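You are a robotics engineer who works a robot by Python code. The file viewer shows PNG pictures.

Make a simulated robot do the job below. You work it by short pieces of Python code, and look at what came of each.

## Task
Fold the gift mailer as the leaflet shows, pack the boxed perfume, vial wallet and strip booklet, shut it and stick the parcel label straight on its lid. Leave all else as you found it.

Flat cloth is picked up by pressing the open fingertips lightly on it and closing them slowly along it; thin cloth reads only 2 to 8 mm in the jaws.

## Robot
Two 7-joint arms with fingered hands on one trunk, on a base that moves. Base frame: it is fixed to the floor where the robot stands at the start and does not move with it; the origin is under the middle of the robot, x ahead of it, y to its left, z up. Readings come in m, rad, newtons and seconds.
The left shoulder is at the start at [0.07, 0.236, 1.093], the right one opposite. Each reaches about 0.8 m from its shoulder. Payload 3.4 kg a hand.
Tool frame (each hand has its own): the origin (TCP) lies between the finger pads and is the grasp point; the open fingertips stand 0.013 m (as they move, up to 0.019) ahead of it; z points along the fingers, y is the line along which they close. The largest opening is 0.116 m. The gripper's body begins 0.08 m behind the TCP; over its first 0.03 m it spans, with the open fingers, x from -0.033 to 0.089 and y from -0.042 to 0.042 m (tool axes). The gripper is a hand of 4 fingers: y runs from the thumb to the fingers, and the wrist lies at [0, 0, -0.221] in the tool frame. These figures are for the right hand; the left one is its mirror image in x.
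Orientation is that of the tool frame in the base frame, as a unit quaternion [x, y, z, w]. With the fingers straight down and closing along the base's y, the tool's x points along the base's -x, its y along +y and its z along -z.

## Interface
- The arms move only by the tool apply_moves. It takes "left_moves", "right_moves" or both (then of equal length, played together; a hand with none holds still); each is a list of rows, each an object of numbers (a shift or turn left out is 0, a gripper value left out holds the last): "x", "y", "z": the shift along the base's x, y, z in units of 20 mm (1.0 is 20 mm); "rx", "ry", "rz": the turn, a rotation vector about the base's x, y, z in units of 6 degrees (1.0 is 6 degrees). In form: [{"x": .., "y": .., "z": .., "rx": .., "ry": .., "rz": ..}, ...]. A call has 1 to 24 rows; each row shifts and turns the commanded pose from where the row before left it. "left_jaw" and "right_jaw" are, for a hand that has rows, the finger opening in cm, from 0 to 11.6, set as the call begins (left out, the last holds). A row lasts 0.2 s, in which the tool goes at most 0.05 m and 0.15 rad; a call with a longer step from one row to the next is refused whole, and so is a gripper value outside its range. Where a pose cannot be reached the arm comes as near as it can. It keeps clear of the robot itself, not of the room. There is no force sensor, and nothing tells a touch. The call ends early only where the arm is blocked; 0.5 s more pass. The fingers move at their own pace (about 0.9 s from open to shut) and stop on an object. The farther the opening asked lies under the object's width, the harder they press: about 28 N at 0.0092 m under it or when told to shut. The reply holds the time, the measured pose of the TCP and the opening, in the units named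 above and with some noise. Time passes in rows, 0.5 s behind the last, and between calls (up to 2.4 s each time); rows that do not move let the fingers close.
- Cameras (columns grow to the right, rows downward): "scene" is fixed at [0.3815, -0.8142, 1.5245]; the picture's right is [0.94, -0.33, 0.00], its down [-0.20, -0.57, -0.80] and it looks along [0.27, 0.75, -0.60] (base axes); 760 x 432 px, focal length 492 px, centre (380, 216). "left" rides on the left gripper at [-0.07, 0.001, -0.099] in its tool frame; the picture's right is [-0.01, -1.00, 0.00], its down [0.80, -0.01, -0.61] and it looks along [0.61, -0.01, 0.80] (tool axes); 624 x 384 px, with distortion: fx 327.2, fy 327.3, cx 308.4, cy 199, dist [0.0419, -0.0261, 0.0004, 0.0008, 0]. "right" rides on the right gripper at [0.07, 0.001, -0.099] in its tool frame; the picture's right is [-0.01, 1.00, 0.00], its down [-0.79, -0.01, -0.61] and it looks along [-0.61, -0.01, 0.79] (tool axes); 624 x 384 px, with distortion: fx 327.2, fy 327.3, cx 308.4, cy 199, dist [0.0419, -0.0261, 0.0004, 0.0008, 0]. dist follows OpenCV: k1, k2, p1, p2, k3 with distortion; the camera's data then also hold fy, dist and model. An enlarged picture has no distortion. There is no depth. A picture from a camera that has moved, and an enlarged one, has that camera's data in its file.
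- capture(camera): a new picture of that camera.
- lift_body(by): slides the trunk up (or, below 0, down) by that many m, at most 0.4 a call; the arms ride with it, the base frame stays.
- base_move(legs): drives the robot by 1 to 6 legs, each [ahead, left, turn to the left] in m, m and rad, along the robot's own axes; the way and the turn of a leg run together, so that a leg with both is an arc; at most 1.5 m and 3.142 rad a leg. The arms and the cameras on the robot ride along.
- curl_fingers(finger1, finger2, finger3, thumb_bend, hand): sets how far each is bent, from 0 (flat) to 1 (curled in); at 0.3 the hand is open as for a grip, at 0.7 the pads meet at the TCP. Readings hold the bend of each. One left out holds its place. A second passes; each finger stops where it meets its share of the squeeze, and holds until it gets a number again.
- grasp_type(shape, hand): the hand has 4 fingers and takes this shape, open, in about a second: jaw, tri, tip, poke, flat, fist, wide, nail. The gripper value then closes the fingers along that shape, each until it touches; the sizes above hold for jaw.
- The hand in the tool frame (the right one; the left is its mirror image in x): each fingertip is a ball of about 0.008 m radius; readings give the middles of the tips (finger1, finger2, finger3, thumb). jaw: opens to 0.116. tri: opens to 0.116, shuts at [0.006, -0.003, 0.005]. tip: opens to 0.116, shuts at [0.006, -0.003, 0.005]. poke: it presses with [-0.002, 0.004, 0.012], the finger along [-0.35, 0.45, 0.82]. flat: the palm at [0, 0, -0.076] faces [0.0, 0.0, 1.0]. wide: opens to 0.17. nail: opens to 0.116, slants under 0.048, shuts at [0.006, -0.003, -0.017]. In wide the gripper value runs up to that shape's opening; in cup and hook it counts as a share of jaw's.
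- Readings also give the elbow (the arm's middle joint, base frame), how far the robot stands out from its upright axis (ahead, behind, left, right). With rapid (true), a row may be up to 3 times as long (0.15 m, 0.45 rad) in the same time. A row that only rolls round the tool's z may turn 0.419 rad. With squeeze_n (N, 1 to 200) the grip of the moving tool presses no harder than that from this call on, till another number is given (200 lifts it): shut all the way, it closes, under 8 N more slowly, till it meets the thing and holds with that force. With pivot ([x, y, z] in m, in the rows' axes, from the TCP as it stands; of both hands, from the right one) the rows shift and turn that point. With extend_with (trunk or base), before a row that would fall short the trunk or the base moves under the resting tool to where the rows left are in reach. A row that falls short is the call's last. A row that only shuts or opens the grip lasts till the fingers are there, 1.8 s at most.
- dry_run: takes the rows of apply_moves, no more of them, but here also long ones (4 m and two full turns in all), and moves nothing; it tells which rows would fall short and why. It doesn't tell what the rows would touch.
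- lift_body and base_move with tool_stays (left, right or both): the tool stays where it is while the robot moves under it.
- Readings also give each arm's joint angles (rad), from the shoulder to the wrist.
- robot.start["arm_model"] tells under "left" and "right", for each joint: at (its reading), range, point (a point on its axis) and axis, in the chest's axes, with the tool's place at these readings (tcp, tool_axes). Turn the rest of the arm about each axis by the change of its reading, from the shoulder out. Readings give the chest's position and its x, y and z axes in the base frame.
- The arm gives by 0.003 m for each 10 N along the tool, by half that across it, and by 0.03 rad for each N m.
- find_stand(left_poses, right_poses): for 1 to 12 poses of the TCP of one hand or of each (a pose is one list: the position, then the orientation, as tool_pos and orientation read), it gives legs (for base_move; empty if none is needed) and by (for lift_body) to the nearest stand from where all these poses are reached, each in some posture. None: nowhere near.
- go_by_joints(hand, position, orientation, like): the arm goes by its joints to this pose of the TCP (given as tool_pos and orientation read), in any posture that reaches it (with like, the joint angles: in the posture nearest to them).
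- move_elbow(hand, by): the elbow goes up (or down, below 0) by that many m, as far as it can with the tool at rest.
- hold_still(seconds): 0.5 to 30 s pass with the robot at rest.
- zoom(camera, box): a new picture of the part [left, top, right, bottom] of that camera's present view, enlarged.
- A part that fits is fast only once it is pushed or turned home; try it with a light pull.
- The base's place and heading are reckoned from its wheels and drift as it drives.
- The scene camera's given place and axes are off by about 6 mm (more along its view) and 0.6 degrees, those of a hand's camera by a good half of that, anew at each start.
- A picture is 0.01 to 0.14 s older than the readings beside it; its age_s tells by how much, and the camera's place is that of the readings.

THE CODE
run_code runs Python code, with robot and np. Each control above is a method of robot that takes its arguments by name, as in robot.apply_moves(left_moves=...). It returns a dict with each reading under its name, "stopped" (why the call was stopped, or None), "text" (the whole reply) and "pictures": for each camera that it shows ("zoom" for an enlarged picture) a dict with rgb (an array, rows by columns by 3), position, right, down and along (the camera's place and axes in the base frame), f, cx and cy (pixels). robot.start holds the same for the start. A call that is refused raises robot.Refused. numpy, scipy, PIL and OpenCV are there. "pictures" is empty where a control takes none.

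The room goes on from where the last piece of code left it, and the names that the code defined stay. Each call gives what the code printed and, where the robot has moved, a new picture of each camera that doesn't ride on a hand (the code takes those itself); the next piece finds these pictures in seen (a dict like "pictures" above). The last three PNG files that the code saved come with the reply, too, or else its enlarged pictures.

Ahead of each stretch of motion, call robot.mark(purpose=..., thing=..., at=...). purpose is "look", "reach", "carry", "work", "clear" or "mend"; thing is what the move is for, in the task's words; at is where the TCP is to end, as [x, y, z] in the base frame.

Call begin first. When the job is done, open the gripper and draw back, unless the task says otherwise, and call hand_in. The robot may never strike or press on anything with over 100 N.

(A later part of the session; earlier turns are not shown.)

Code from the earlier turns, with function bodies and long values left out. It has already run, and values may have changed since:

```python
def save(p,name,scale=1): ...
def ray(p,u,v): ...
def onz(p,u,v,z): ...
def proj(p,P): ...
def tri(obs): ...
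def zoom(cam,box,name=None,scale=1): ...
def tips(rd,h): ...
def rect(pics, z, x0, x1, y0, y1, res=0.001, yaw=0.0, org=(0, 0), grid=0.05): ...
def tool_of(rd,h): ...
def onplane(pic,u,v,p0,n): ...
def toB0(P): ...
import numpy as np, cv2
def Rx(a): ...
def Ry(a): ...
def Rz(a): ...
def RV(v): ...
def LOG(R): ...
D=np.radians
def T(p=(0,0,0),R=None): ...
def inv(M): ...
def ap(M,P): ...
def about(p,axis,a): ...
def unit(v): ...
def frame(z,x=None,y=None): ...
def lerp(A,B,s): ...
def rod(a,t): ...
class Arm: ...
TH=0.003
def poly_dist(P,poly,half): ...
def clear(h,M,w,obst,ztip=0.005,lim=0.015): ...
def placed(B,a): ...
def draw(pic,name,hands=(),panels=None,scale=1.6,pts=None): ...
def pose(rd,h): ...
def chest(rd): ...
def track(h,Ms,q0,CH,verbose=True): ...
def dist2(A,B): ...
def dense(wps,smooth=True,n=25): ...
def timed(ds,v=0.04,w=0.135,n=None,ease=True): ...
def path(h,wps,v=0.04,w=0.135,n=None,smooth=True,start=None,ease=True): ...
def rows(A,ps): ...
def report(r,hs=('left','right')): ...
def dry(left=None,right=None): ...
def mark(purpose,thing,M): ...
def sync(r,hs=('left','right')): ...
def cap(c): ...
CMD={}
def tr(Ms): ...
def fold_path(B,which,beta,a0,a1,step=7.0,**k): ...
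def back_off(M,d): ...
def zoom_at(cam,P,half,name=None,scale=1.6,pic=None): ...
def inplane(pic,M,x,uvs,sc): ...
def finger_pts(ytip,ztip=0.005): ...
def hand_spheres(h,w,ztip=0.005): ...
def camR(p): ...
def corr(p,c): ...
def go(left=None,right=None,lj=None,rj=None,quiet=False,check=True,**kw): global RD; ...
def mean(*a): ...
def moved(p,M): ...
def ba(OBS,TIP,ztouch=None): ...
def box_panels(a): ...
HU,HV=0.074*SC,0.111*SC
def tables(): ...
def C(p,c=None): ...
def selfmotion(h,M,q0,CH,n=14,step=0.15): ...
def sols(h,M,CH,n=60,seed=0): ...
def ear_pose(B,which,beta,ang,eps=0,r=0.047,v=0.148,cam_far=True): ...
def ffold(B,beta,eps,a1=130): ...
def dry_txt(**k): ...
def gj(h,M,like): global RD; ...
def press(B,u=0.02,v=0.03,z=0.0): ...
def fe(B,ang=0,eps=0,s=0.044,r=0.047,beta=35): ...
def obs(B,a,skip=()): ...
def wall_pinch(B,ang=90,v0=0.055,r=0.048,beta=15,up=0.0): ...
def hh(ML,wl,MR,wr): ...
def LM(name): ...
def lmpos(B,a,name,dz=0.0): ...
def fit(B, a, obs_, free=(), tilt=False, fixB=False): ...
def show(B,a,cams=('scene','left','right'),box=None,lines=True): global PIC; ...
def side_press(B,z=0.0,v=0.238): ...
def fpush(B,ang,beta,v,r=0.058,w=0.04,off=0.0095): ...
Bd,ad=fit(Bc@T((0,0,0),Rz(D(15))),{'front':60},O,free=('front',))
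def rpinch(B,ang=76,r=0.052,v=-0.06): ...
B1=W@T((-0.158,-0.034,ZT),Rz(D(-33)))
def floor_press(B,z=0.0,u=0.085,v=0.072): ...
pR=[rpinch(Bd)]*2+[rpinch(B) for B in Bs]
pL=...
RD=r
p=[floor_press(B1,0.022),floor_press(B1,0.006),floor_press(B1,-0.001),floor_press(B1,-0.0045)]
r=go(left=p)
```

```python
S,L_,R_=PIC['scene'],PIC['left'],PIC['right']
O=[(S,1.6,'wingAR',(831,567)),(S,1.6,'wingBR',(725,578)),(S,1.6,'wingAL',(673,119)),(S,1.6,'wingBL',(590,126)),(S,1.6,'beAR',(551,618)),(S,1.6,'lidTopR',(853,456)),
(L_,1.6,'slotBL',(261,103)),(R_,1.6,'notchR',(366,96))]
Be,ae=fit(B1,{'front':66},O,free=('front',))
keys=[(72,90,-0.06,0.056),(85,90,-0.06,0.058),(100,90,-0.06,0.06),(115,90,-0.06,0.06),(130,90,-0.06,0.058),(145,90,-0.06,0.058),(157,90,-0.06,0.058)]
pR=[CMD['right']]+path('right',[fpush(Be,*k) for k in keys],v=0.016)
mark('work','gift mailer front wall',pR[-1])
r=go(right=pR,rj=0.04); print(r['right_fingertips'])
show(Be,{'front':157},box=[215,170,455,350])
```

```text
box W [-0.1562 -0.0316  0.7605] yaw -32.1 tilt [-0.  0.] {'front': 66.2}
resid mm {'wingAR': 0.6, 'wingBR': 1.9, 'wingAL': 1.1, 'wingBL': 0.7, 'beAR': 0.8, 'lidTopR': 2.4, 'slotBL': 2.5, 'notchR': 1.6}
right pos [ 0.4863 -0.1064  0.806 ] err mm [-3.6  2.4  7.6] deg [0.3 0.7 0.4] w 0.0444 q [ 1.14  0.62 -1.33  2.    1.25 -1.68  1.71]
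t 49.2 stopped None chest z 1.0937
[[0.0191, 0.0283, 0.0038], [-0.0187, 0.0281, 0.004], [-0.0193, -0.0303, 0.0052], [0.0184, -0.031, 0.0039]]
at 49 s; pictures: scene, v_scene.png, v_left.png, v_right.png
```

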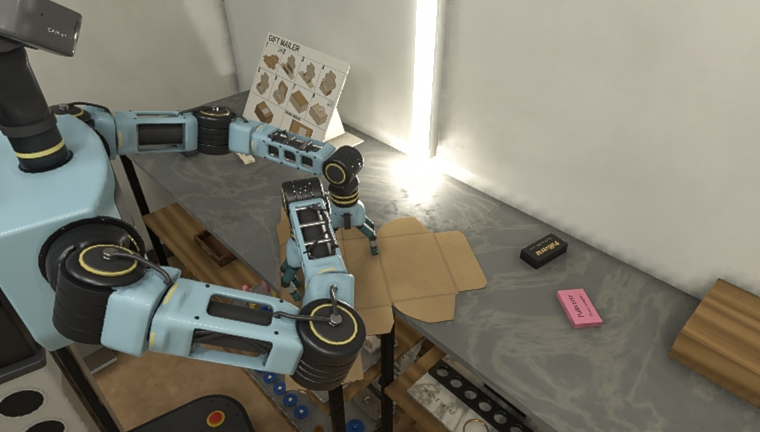

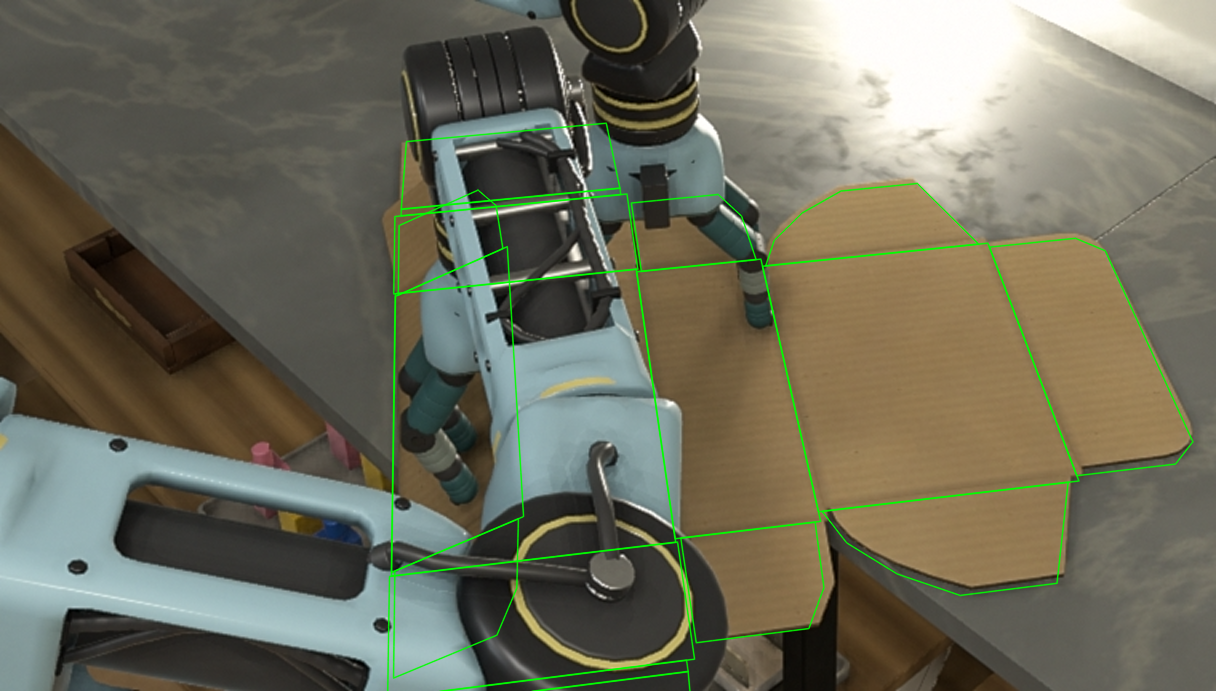

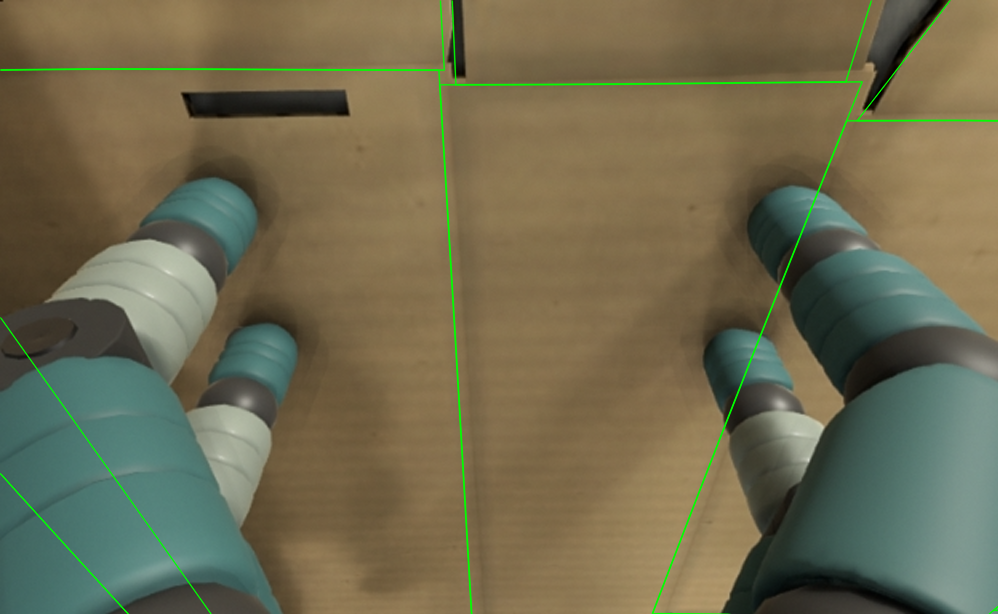

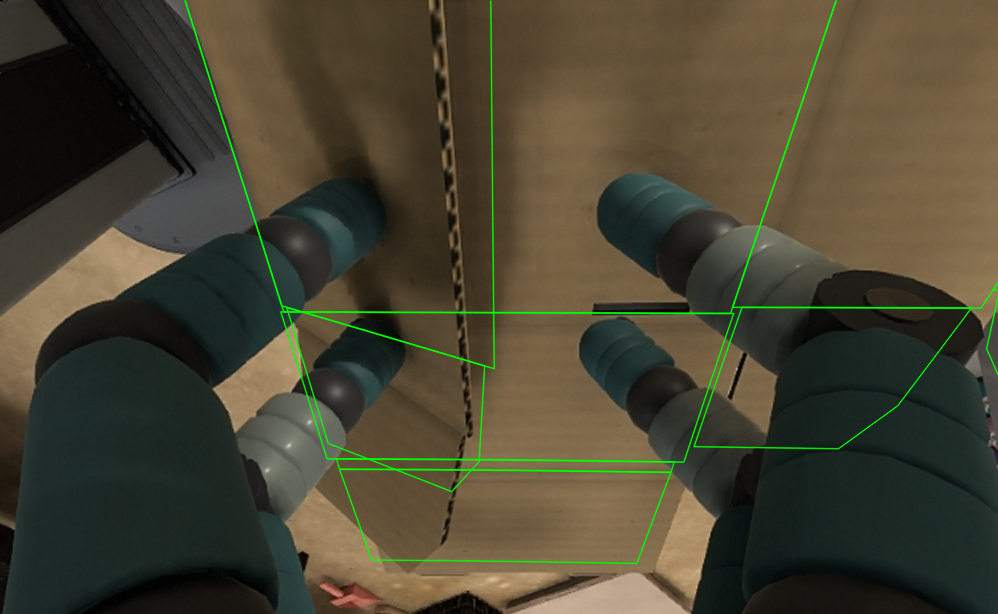

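```python
S,L_,R_=PIC['scene'],PIC['left'],PIC['right']
O=[(S,1.6,'wingAR',(1064,574)),(S,1.6,'wingBR',(971,586)),(S,1.6,'wingAL',(915,179)),(S,1.6,'beAR',(820,623)),(S,1.6,'lidTopR',(1080,472)),
(L_,1.6,'slotBL',(266,103)),(R_,1.6,'frontTopR',(469,436)),(R_,1.6,'feBR',(445,543))]
Bf,af=fit(Be,{'front':145},O,free=('front','feR'))
print(np.round(ap(inv(Bf),tips(RD,'right')),4))
zoom('right',[150,170,380,384],'k1.png',1.8); zoom('scene',[265,190,345,300],'k2.png',1.8)
```

```text
box W [-0.1546 -0.0349  0.7605] yaw -30.8 tilt [-0.  0.] {'front': 138.1, 'feR': -11.4}
resid mm {'wingAR': 1.9, 'wingBR': 0.9, 'wingAL': 0.6, 'beAR': 1.0, 'lidTopR': 3.1, 'slotBL': 2.0, 'frontTopR': 2.1, 'feBR': 3.5}
[[ 0.0228 -0.0566  0.0414]
 [ 0.022  -0.0944  0.0411]
 [-0.0364 -0.094   0.0406]
 [-0.0365 -0.0563  0.0421]]
at 49 s; pictures: k1.png, k2.png
```

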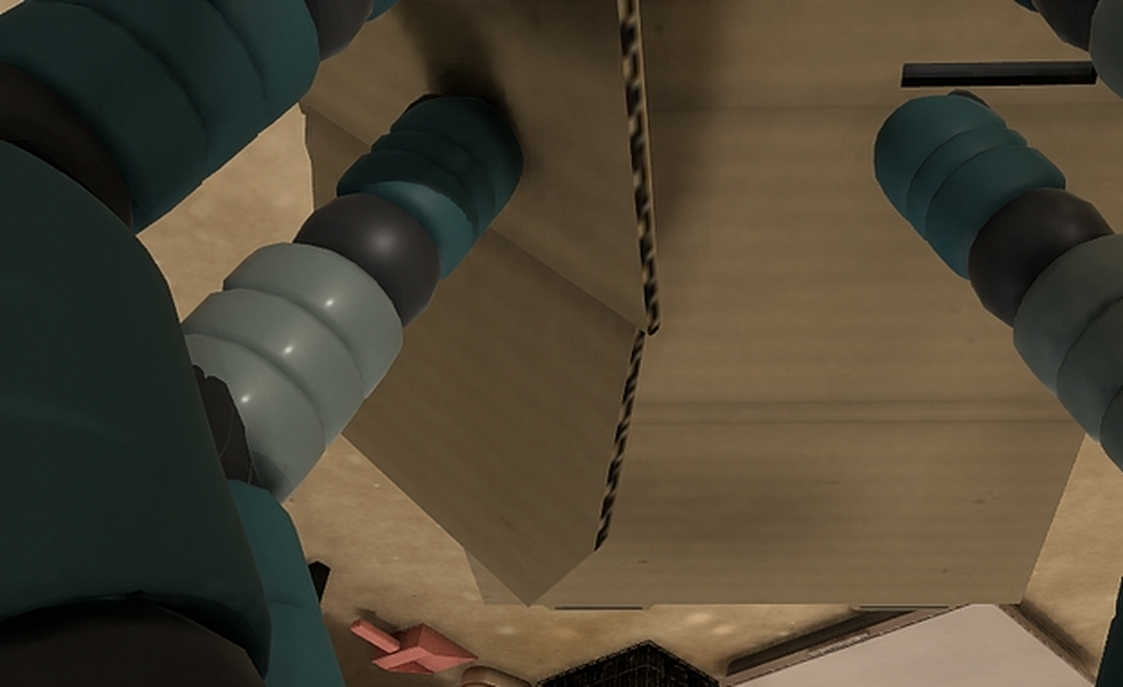

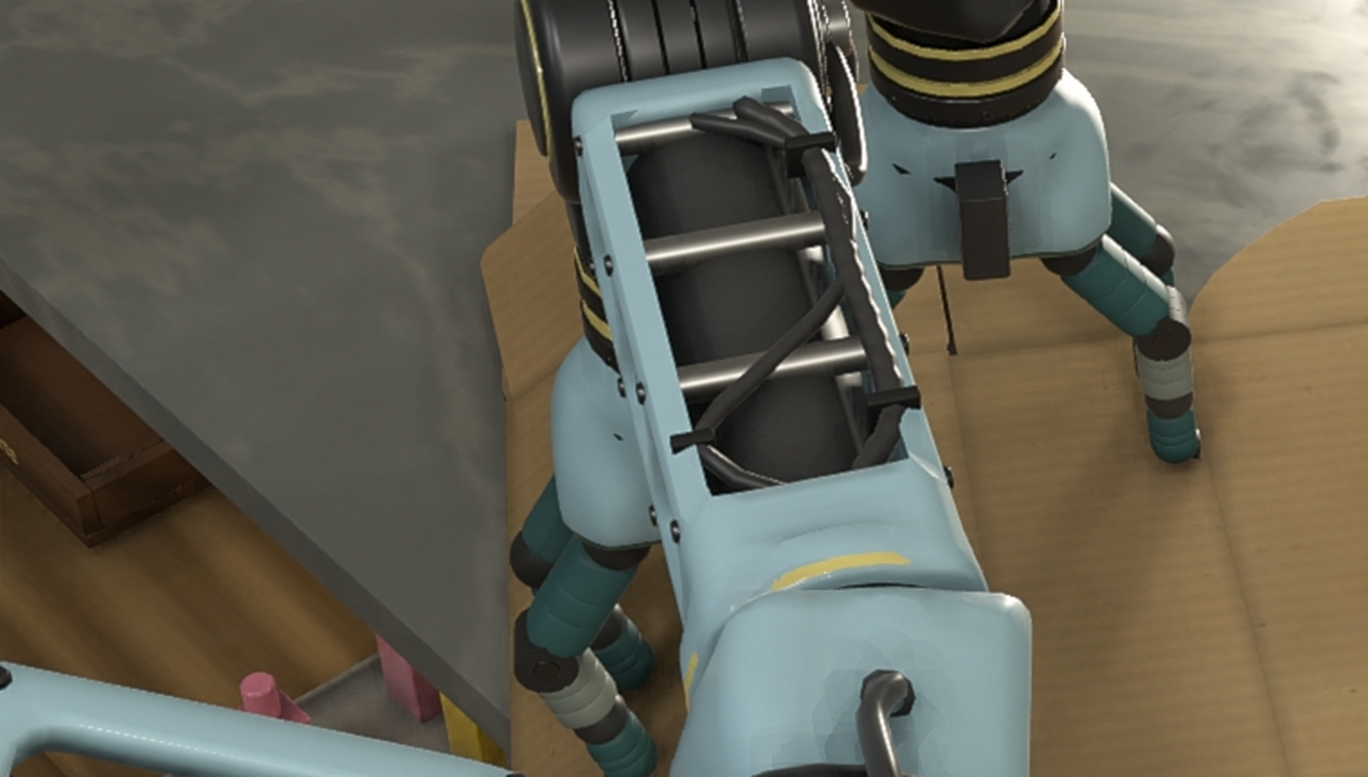

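```python
def rside(B,u,v,z,beta,yaw=0): 
    b=D(beta); return B@T((u,v,z),Rz(D(yaw))@frame((0,np.cos(b),-np.sin(b)),y=(1,0,0)))
wp=[fpush(Bf,125,90,-0.065,0.06),fpush(Bf,100,90,-0.065,0.064),fpush(Bf,82,88,-0.065,0.07),rside(Bf,-0.07,-0.08,0.112,80),rside(Bf,0.0,-0.17,0.125,58),rside(Bf,0.07,-0.235,0.09,40,5)]
p=path('right',wp,v=0.028,w=0.12)
print(len(p),[clear('right',M,0.04,obs(Bf,{'front':80},('front',)),lim=0.01) for M in p])
mark('clear','gift mailer front wall',p[-1])
r=go(right=p)
show(Bf,{'front':80},box=[215,170,455,350])
```

```text
14 [[], [], [('feR', 'f-1-1_2', 1)], [('feR', 'f-1-1_2', 7)], [], [], [], [], [], [], [], [], [], []]
right pos [ 0.5352 -0.2777  0.8504] err mm [ 0.3 -1.3 -0.1] deg [-0.  -0.2 -0.1] w 0.0413 q [ 0.78  1.66 -1.15  2.04  2.4  -0.81  0.17]
t 53.5 stopped None chest z 1.094
at 54 s; pictures: scene, v_scene.png, v_left.png, v_right.png
```

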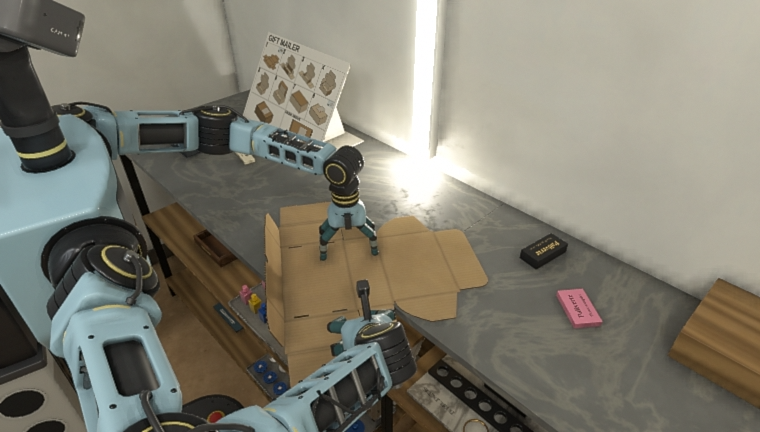

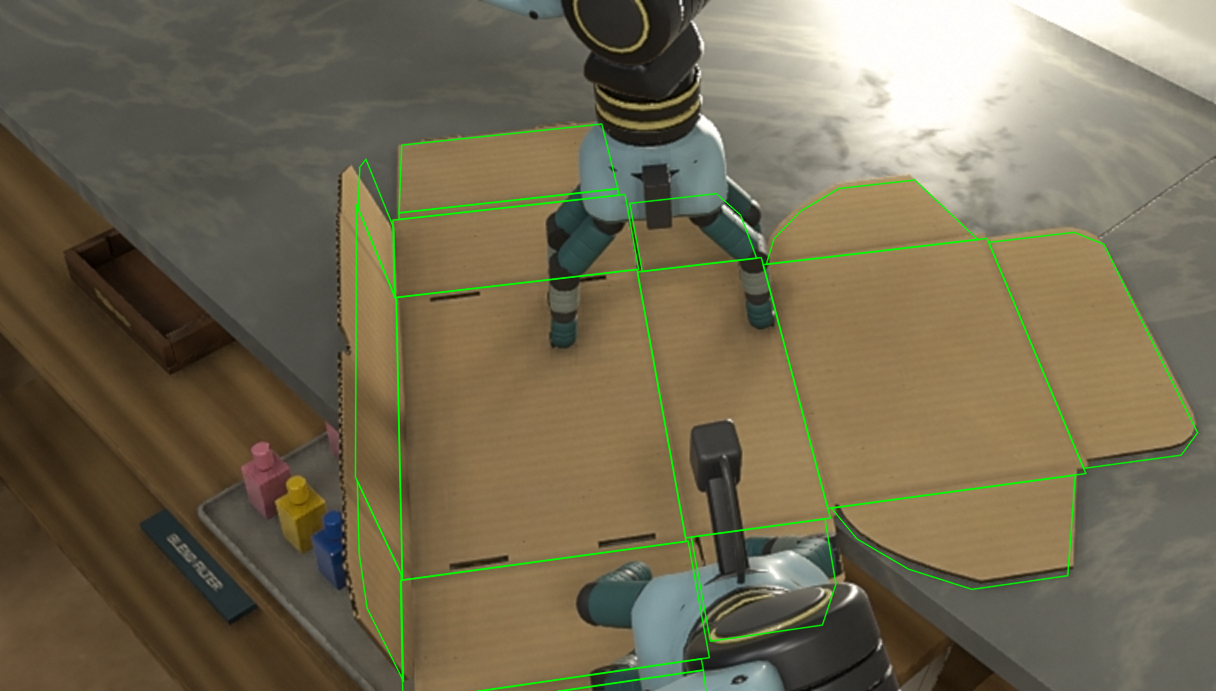

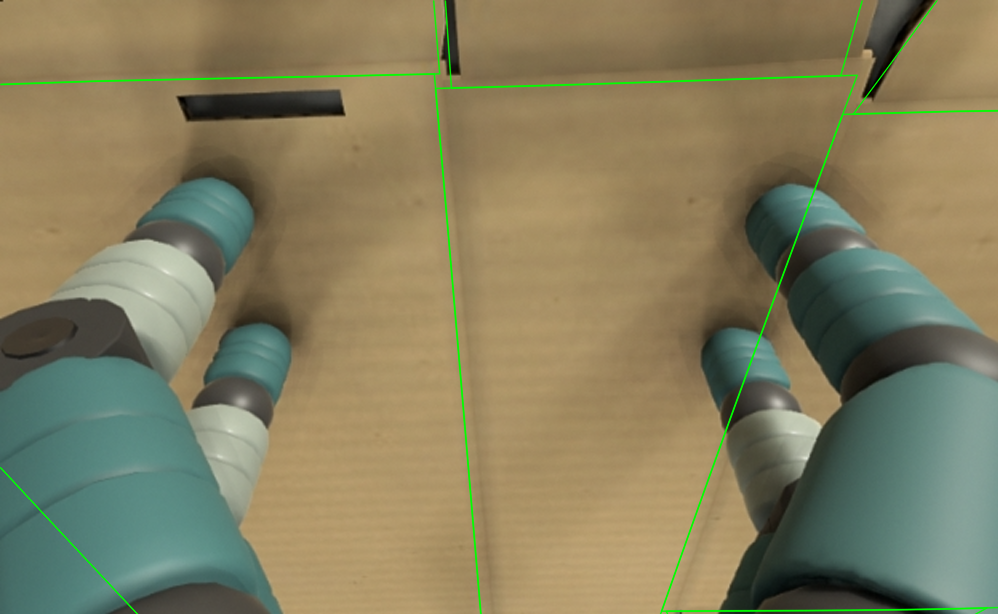

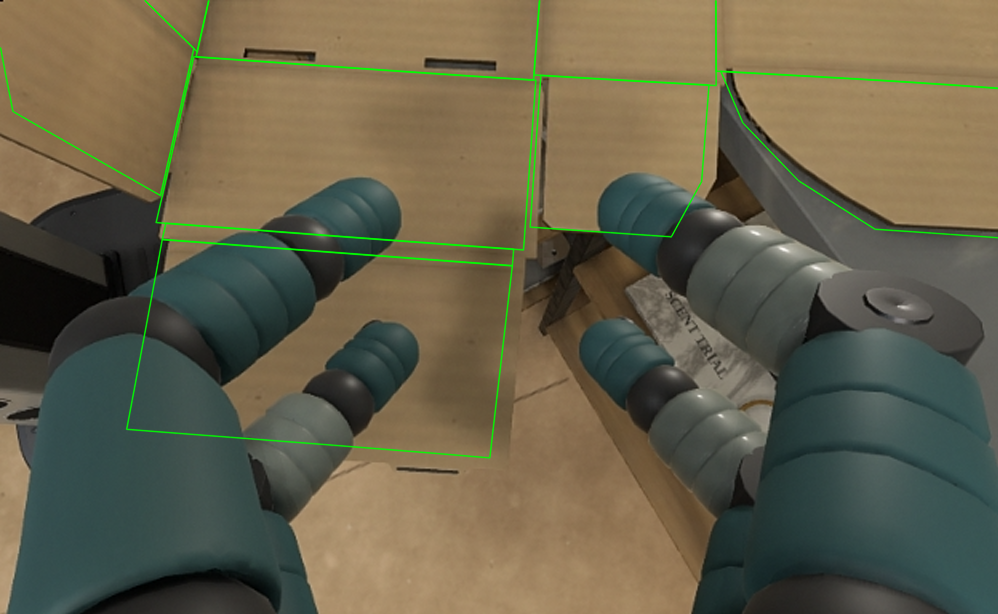

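```python
S,L_,R_=PIC['scene'],PIC['left'],PIC['right']
O=[(S,1.6,'wingAR',(1072,566)),(S,1.6,'wingBR',(980,579)),(S,1.6,'wingAL',(909,176)),(S,1.6,'slotFL',(455,297)),(S,1.6,'slotFR',(479,563)),(S,1.6,'slotBR',(627,540)),(S,1.6,'lidTopR',(1086,463)),(S,1.6,'inFL',(399,144)),
(L_,1.6,'slotBL',(262,105)),(R_,1.6,'slotFR',(280,55)),(R_,1.6,'slotBR',(460,65)),(S,1.6,'notchL',(341,326)),(S,1.6,'notchR',(340,353)),(S,1.6,'feAL',(351,166))]
Bg,ag=fit(Bf,{'front':72},O,free=('front',))
zoom('scene',[250,195,350,260],'k1.png',1.6); zoom('right',[0,0,210,130],'k2.png',1.8); zoom('right',[280,0,490,160],'k3.png',1.8)
```

```text
box W [-0.1535 -0.0366  0.7605] yaw -29.8 tilt [-0. -0.] {'front': 71.1}
resid mm {'wingAR': 1.4, 'wingBR': 1.6, 'wingAL': 1.6, 'slotFL': 0.9, 'slotFR': 2.4, 'slotBR': 1.7, 'lidTopR': 2.4, 'inFL': 2.0, 'slotBL': 2.5, 'notchL': 0.8, 'notchR': 1.9, 'feAL': 0.5}
at 54 s; pictures: k1.png, k2.png, k3.png
```

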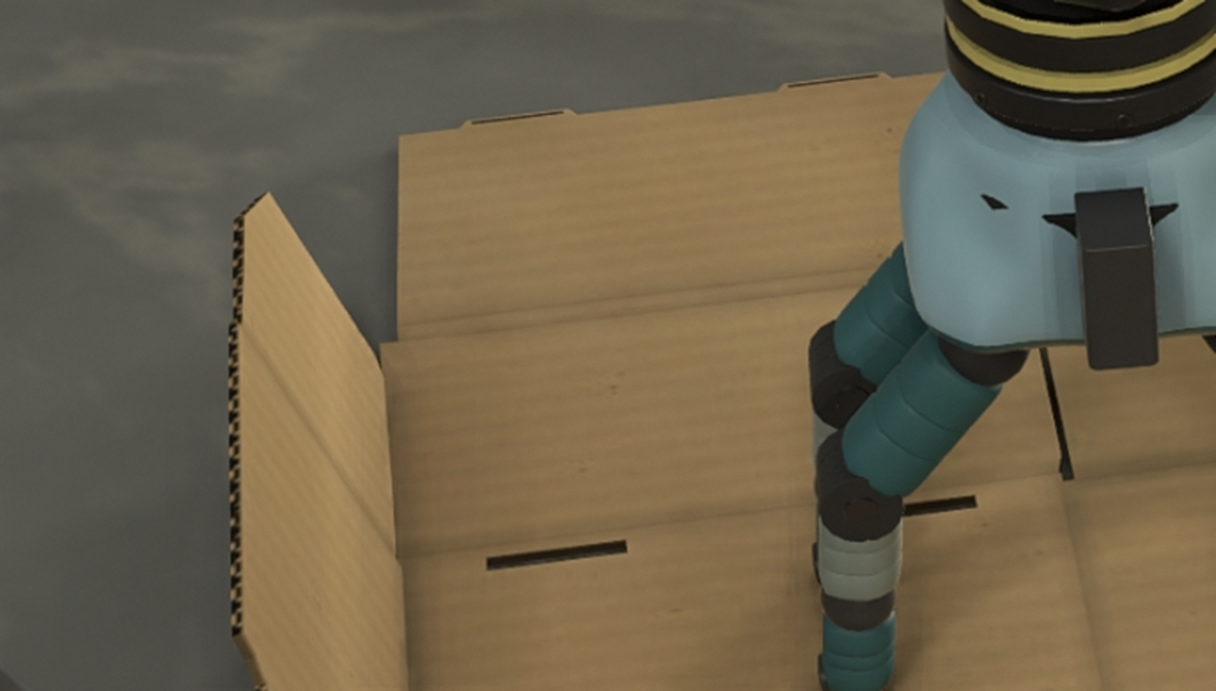

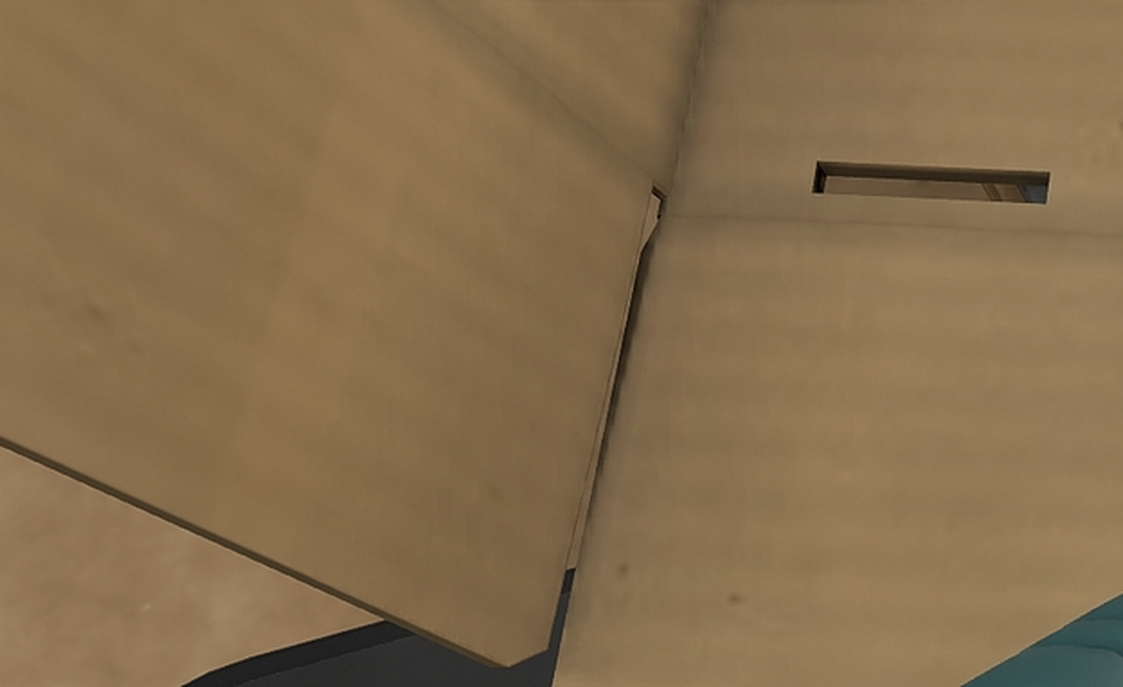

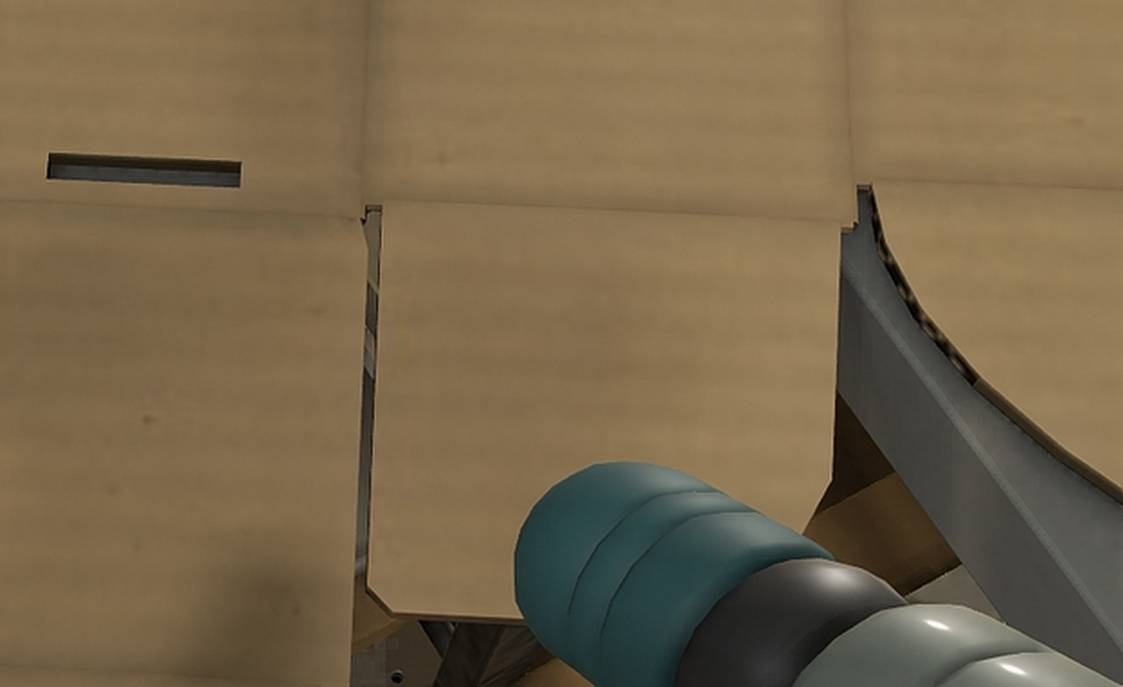

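```python
Bg=Bg@T((0.0015,0.001,0))
def be(B,ang=0,eps=0,s=0.039,r=0.046,beta=10): return ear_pose(B,'back',D(beta),ang,eps,r=r,v=HV+s)
G=be(Bg); pre=back_off(G,0.05)
mid=about(ap(Bg,[0.125,-0.235,0.045]),Bg[:3,:3]@[0,0,1],0)@Bg@T((0.115,-0.245,0.045),Rx(D(-22))@be(np.eye(4),beta=8)[:3,:3]@Rz(D(-42)))
print(np.round(Bg[:3,:3].T@mid[:3,:3],2))
pR=path('right',[mid,pre],v=0.03)
print(len(pR),[clear('right',M,0.025,obs(Bg,{'front':71}),lim=0.012) for M in pR+[G]])
BF=[(a,-14*np.clip((a-95)/40,0,1)) for a in np.linspace(0,134,20)[1:]]
for a,e in BF[::3]+BF[-2:]: print(round(a),round(e),clear('right',be(Bg,a,e),0.0,obs(Bg,{'front':71,'back':a,'beR':e},('beR','back')),lim=0.01))
def lhold(B,z=0.0,u=-0.003,v=0.07): return B@T((u,v,TH+0.011+z),frame((0,0,-1),x=(0,-1,0)))
Lh=lhold(Bg,0.085,u=0.0,v=0.262)
pL=path('left',[T((0,0,0.03))@CMD['left'],lhold(Bg,0.075,u=0.04,v=0.16),Lh],n=len(pR))
print(dry_txt(left=pL,right=pR)); print(dry_txt(right=pR+[G]+[be(Bg,a,e) for a,e in BF]))
```

```text
[[ 0.74  0.66 -0.14]
 [ 0.35 -0.19  0.92]
 [ 0.58 -0.72 -0.37]]
14 [[], [], [], [], [], [], [], [], [], [], [], [], [], [], [('table2', 'cam', 0), ('beR', 'f+1+1_2', 11)]]
7 0 [('table2', 'cam', 9)]
28 0 []
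49 0 []
71 0 []
92 0 []
113 -6 [('spR', 'f-1-1_0', 9), ('inR', 'f-1-1_0', 9)]
134 -14 [('outR', 'f-1-1_1', 4), ('spR', 'f-1-1_0', 2), ('inR', 'f-1-1_0', 1)]
127 -11 [('outR', 'f-1-1_1', 6), ('spR', 'f-1-1_0', 3), ('inR', 'f-1-1_0', 3)]
134 -14 [('outR', 'f-1-1_1', 4), ('spR', 'f-1-1_0', 2), ('inR', 'f-1-1_0', 1)]
every row is in reach
every row is in reach
at 54 s; pictures: scene
```

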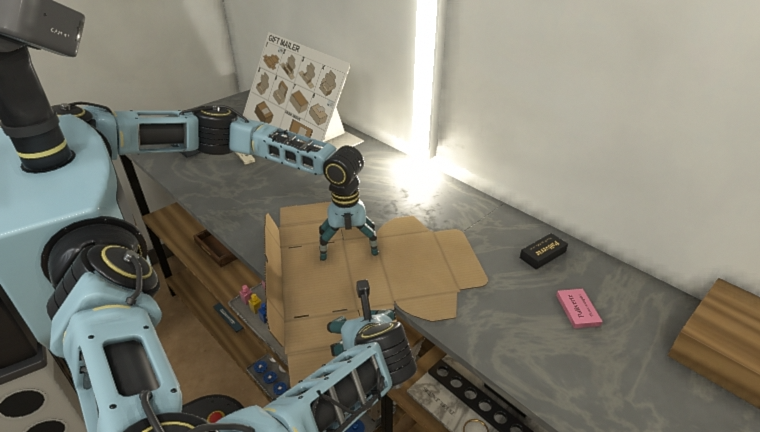

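```python
def be(B,ang=0,eps=0,s=0.039,r=0.046,beta=8): return ear_pose(B,'back',D(beta),ang,eps,r=r,v=HV+s)
G=be(Bg,0,12); Gin=T((0,0,-0.0065))@G; pre=T(Bg[:3,:3]@[0.005,-0.052,0.0])@Gin
pR=path('right',[mid,pre],v=0.03)
pin=path('right',[Gin],start=pre,v=0.018,ease=False)+[G]
print(len(pR),[clear('right',M,0.022,obs(Bg,{'front':71}),lim=0.012) for M in pR[-4:]+pin])
pL=path('left',[T((0,0,0.03))@CMD['left'],lhold(Bg,0.075,u=0.04,v=0.16),Lh],n=len(pR))
mark('reach','gift mailer back ear',G)
r=go(left=pL,right=pR,rj=0.022)
show(Bg,{'front':71},box=[290,250,490,400])
```

```text
13 [[], [], [], [], [('beR', 'f-1+1_2', 9)], [('beR', 'f-1+1_2', 7)], [('beR', 'f-1+1_2', 7)], [('beR', 'f-1+1_2', 0)]]
left pos [0.5469 0.2246 0.8586] err mm [ 1.1 -1.1 -0.9] deg [-0.  -0.2 -0.1] w 0.1027 q [ 1.39  0.81 -1.36  1.59  1.44 -1.64 -2.74]
right pos [ 0.6017 -0.2551  0.7627] err mm [-0.8  1.6 -1.9] deg [ 0.2 -0.1  0.1] w 0.0213 q [ 0.51  1.06 -0.98  1.21  2.78 -1.21  1.13]
t 57.4 stopped None chest z 1.0941
at 57 s; pictures: scene, v_scene.png, v_left.png, v_right.png
```

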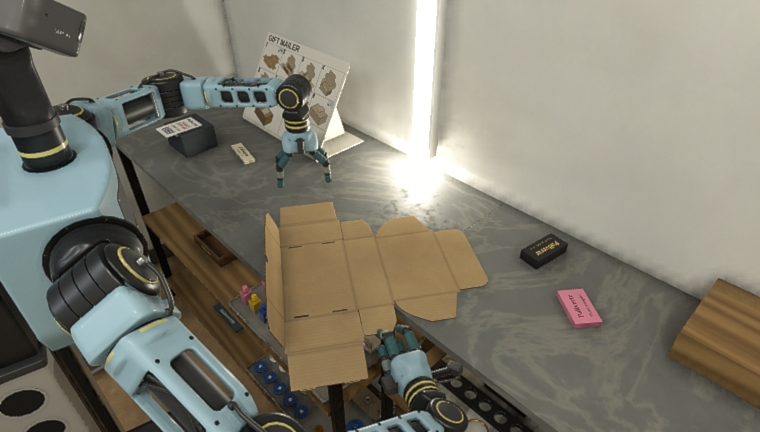

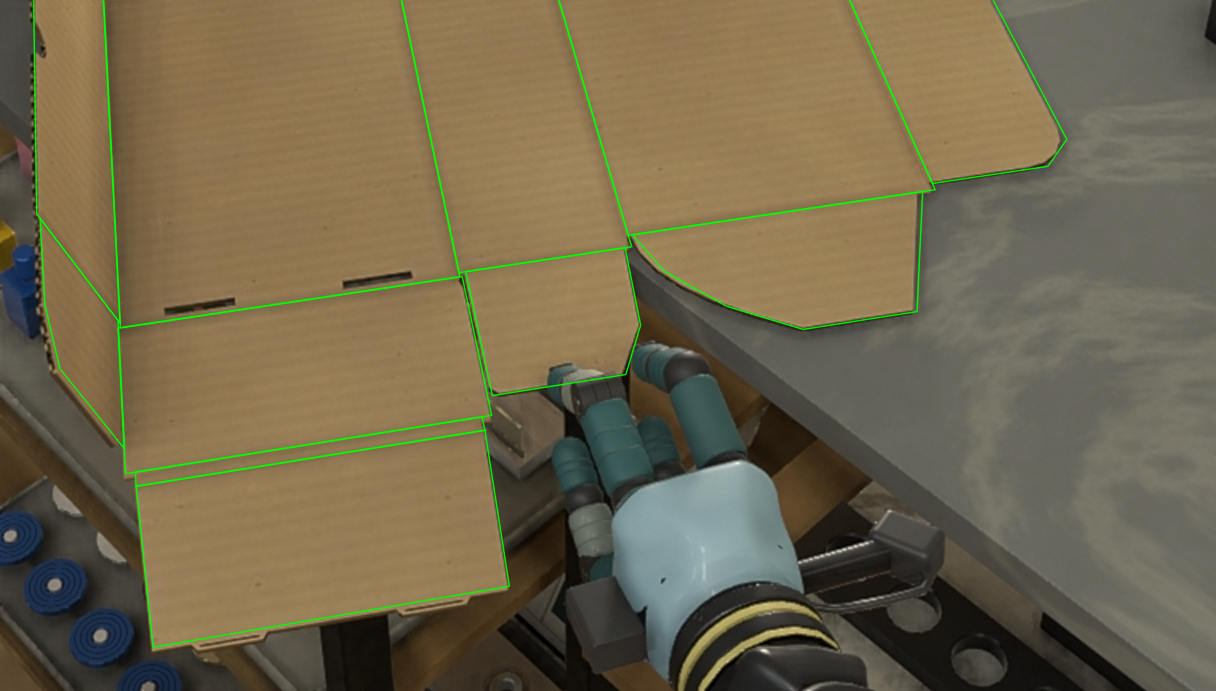

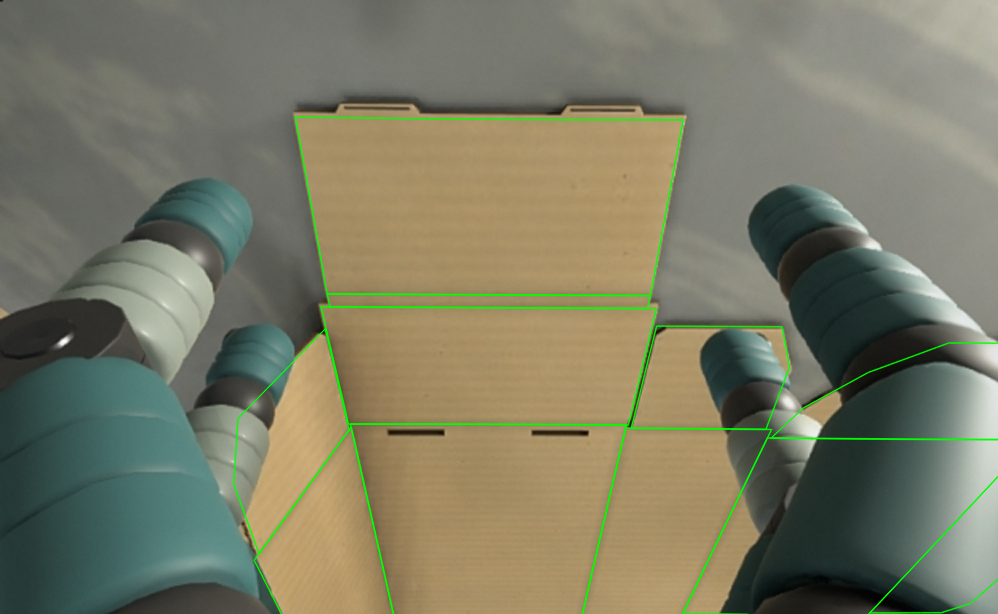

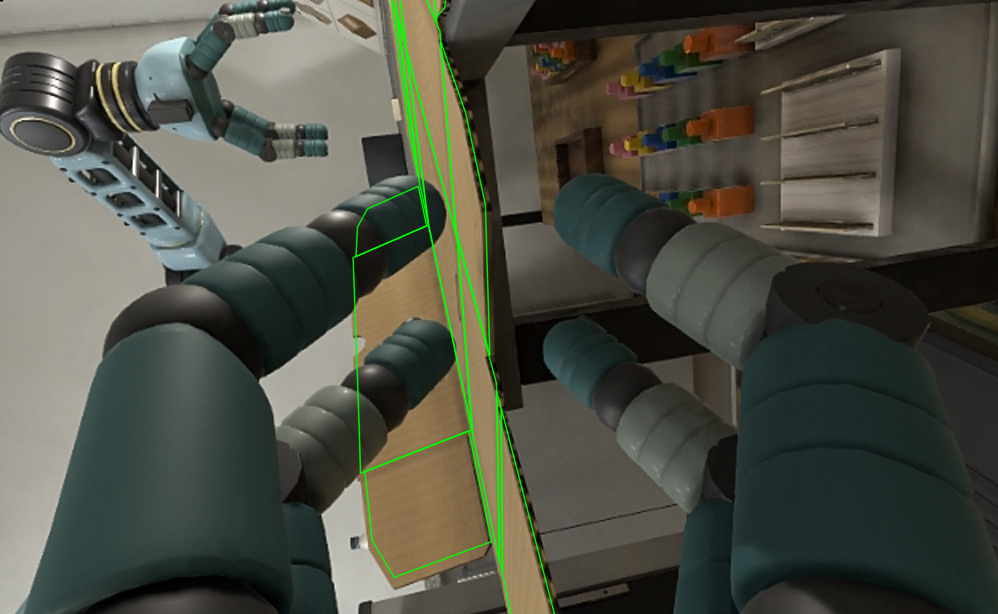

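```python
full=pin+[be(Bg,a,12*np.clip(1-a/40,0,1)+e) for a,e in BF]
print(dry_txt(right=full))
r=go(right=pin,rj=0.013)
r=go(right=[G,G,G],rj=0.0,squeeze_n=28); print(r['right_fingertips'])
show(Bg,{'front':71,'beR':12},cams=('scene','right'),box=[290,250,490,400])
```

```text
every row is in reach
right pos [ 0.6046 -0.2039  0.7692] err mm [-0.5  0.7 -1.9] deg [ 0.1 -0.1  0.1] w 0.0131 q [ 0.4   0.94 -0.76  1.31  2.57 -1.12  1.29]
t 58.8 stopped None chest z 1.0929
right pos [ 0.6041 -0.2044  0.7695] err mm [-1.   0.2 -1.6] deg [ 0.2 -0.2 -0. ] w 0.0 q [ 0.4   0.95 -0.76  1.31  2.57 -1.12  1.28]
t 60.2 stopped None chest z 1.0929
[[0.0186, 0.0052, 0.0042], [-0.0194, 0.0066, 0.0046], [-0.0192, -0.0048, 0.004], [0.0182, -0.0061, 0.004]]
at 60 s; pictures: scene, v_scene.png, v_right.png
```

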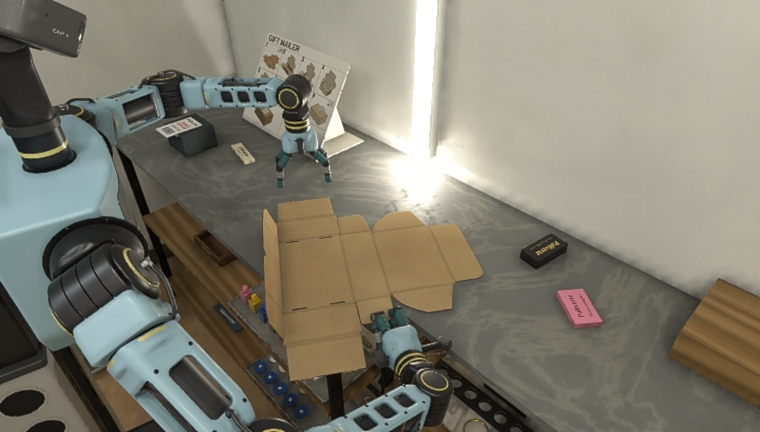

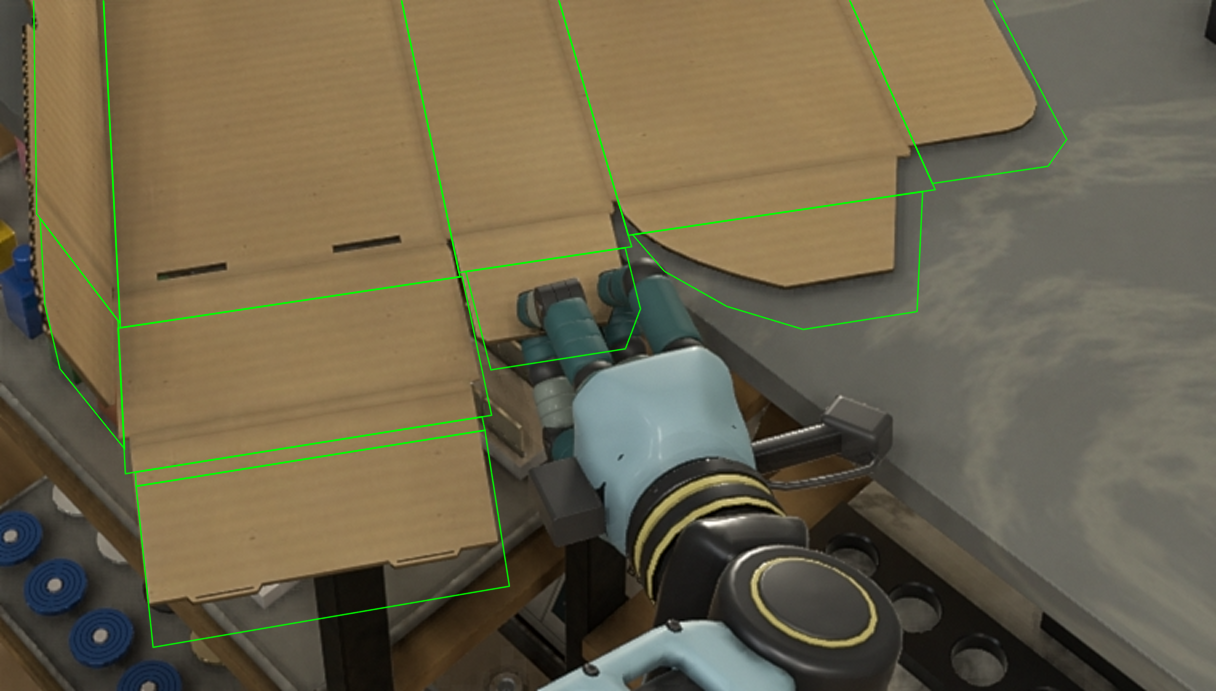

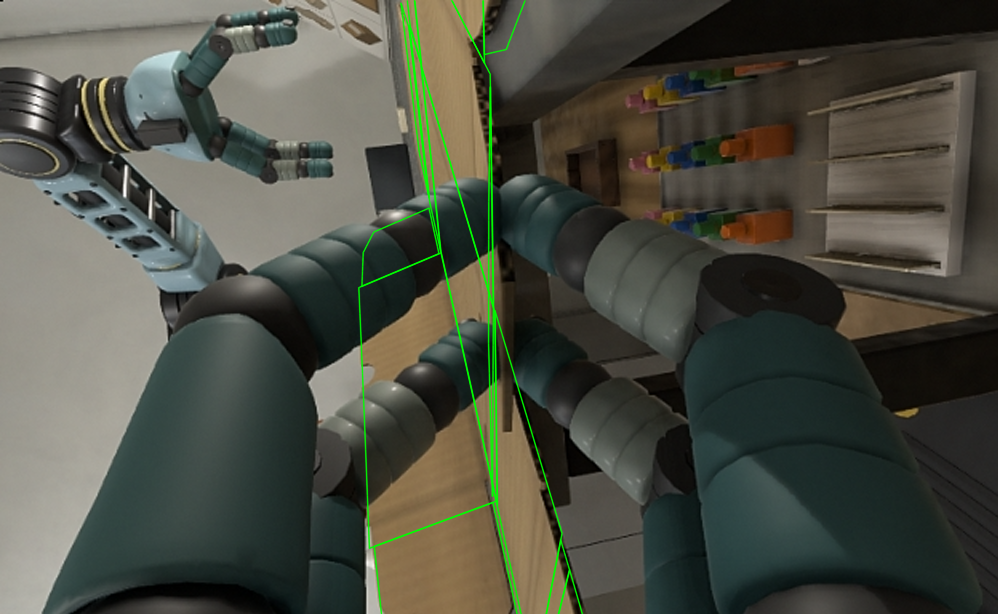

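```python
S=PIC['scene']
O=[(S,1.6,'wingAR',(894,268)),(S,1.6,'wingBR',(785,285)),(S,1.6,'slotFR',(192,271)),(S,1.6,'slotBR',(367,243)),(S,1.6,'lidTopR',(910,153)),(S,1.6,'inFR',(149,602)),(S,1.6,'inBR',(498,542))]
Lp=C(cap('left'),'left'); save(Lp,'k1.png',1.6)
Bh,ah=fit(Bg,{'front':71},O)
print(np.round(ap(inv(Bh),tips(RD,'right')),4))
for e in (6,12,18): print(e,clear('right',be(Bh,0,e),0.02,obs(Bh,{'front':71},('beR',)),lim=0.012))
```

```text
box W [-0.1457 -0.0166  0.7605] yaw -28.9 tilt [0. 0.] {'front': 71.0}
resid mm {'wingAR': 0.6, 'wingBR': 1.2, 'slotFR': 0.7, 'slotBR': 0.6, 'lidTopR': 1.3, 'inFR': 0.1, 'inBR': 1.4}
[[ 0.1402 -0.1719  0.0026]
 [ 0.1025 -0.1764  0.0021]
 [ 0.1028 -0.1746  0.0134]
 [ 0.1399 -0.1699  0.0137]]
6 [('table2', 'cam', 3)]
12 [('table2', 'f+1+1_2', 9)]
18 [('table2', 'f+1+1_2', 9)]
at 60 s; pictures: k1.png
```

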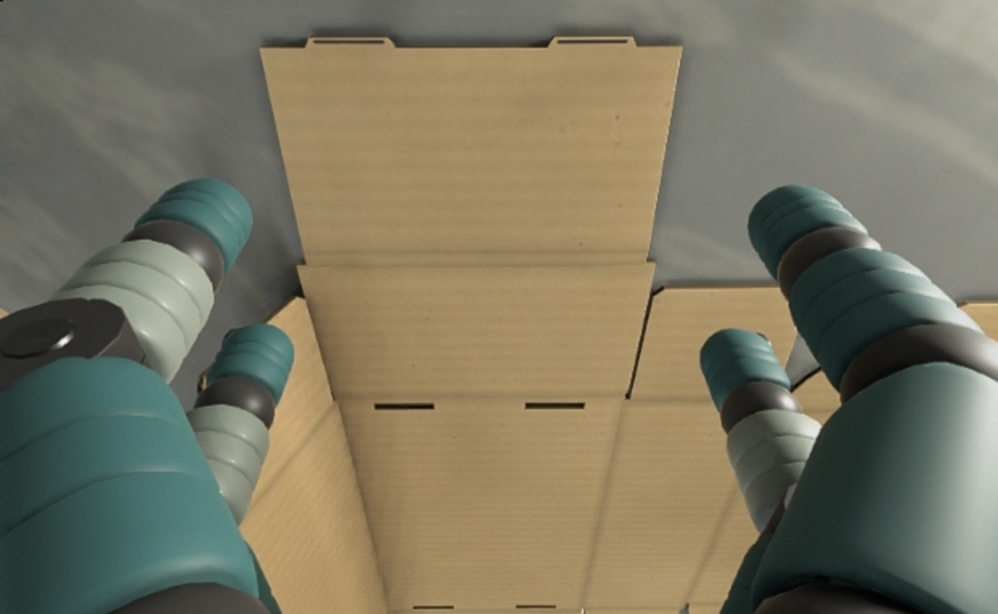

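```python
def be2(B,ang,eps,pitch):
    M=be(B,ang,eps,s=0.04,r=0.044); return M@about((0,0,0.005),(1,0,0),D(pitch))
sg=1 if be2(Bh,0,0,12)[2,2]<0 else -1
G2=T((0,0,0.001))@be2(Bh,0,0,12*sg); print(np.round(G2[:3,2],2),clear('right',G2,0.024,obs(Bh,{'front':71}),lim=0.014))
c0=CMD['right'].copy(); c1=c0.copy(); c1[2,3]=G2[2,3]
mark('mend','gift mailer back ear',G2)
r=go(right=[c0,c1,c1,lerp(c1,G2,0.5),G2],rj=0.024)
show(Bh,{'front':71},cams=('scene','right'),box=[290,250,490,400])
```

```text
[-0.01  0.98 -0.21] [('table2', 'f+1+1_2', 11), ('beR', 'f+1+1_2', 9)]
right pos [ 0.6042 -0.1838  0.7644] err mm [0.4 0.  0.4] deg [-0.   0.4 -0.2] w 0.0265 q [ 0.38  0.87 -0.7   1.31  2.47 -1.11  1.31]
t 62.6 stopped None chest z 1.0925
at 63 s; pictures: scene, v_scene.png, v_right.png
```

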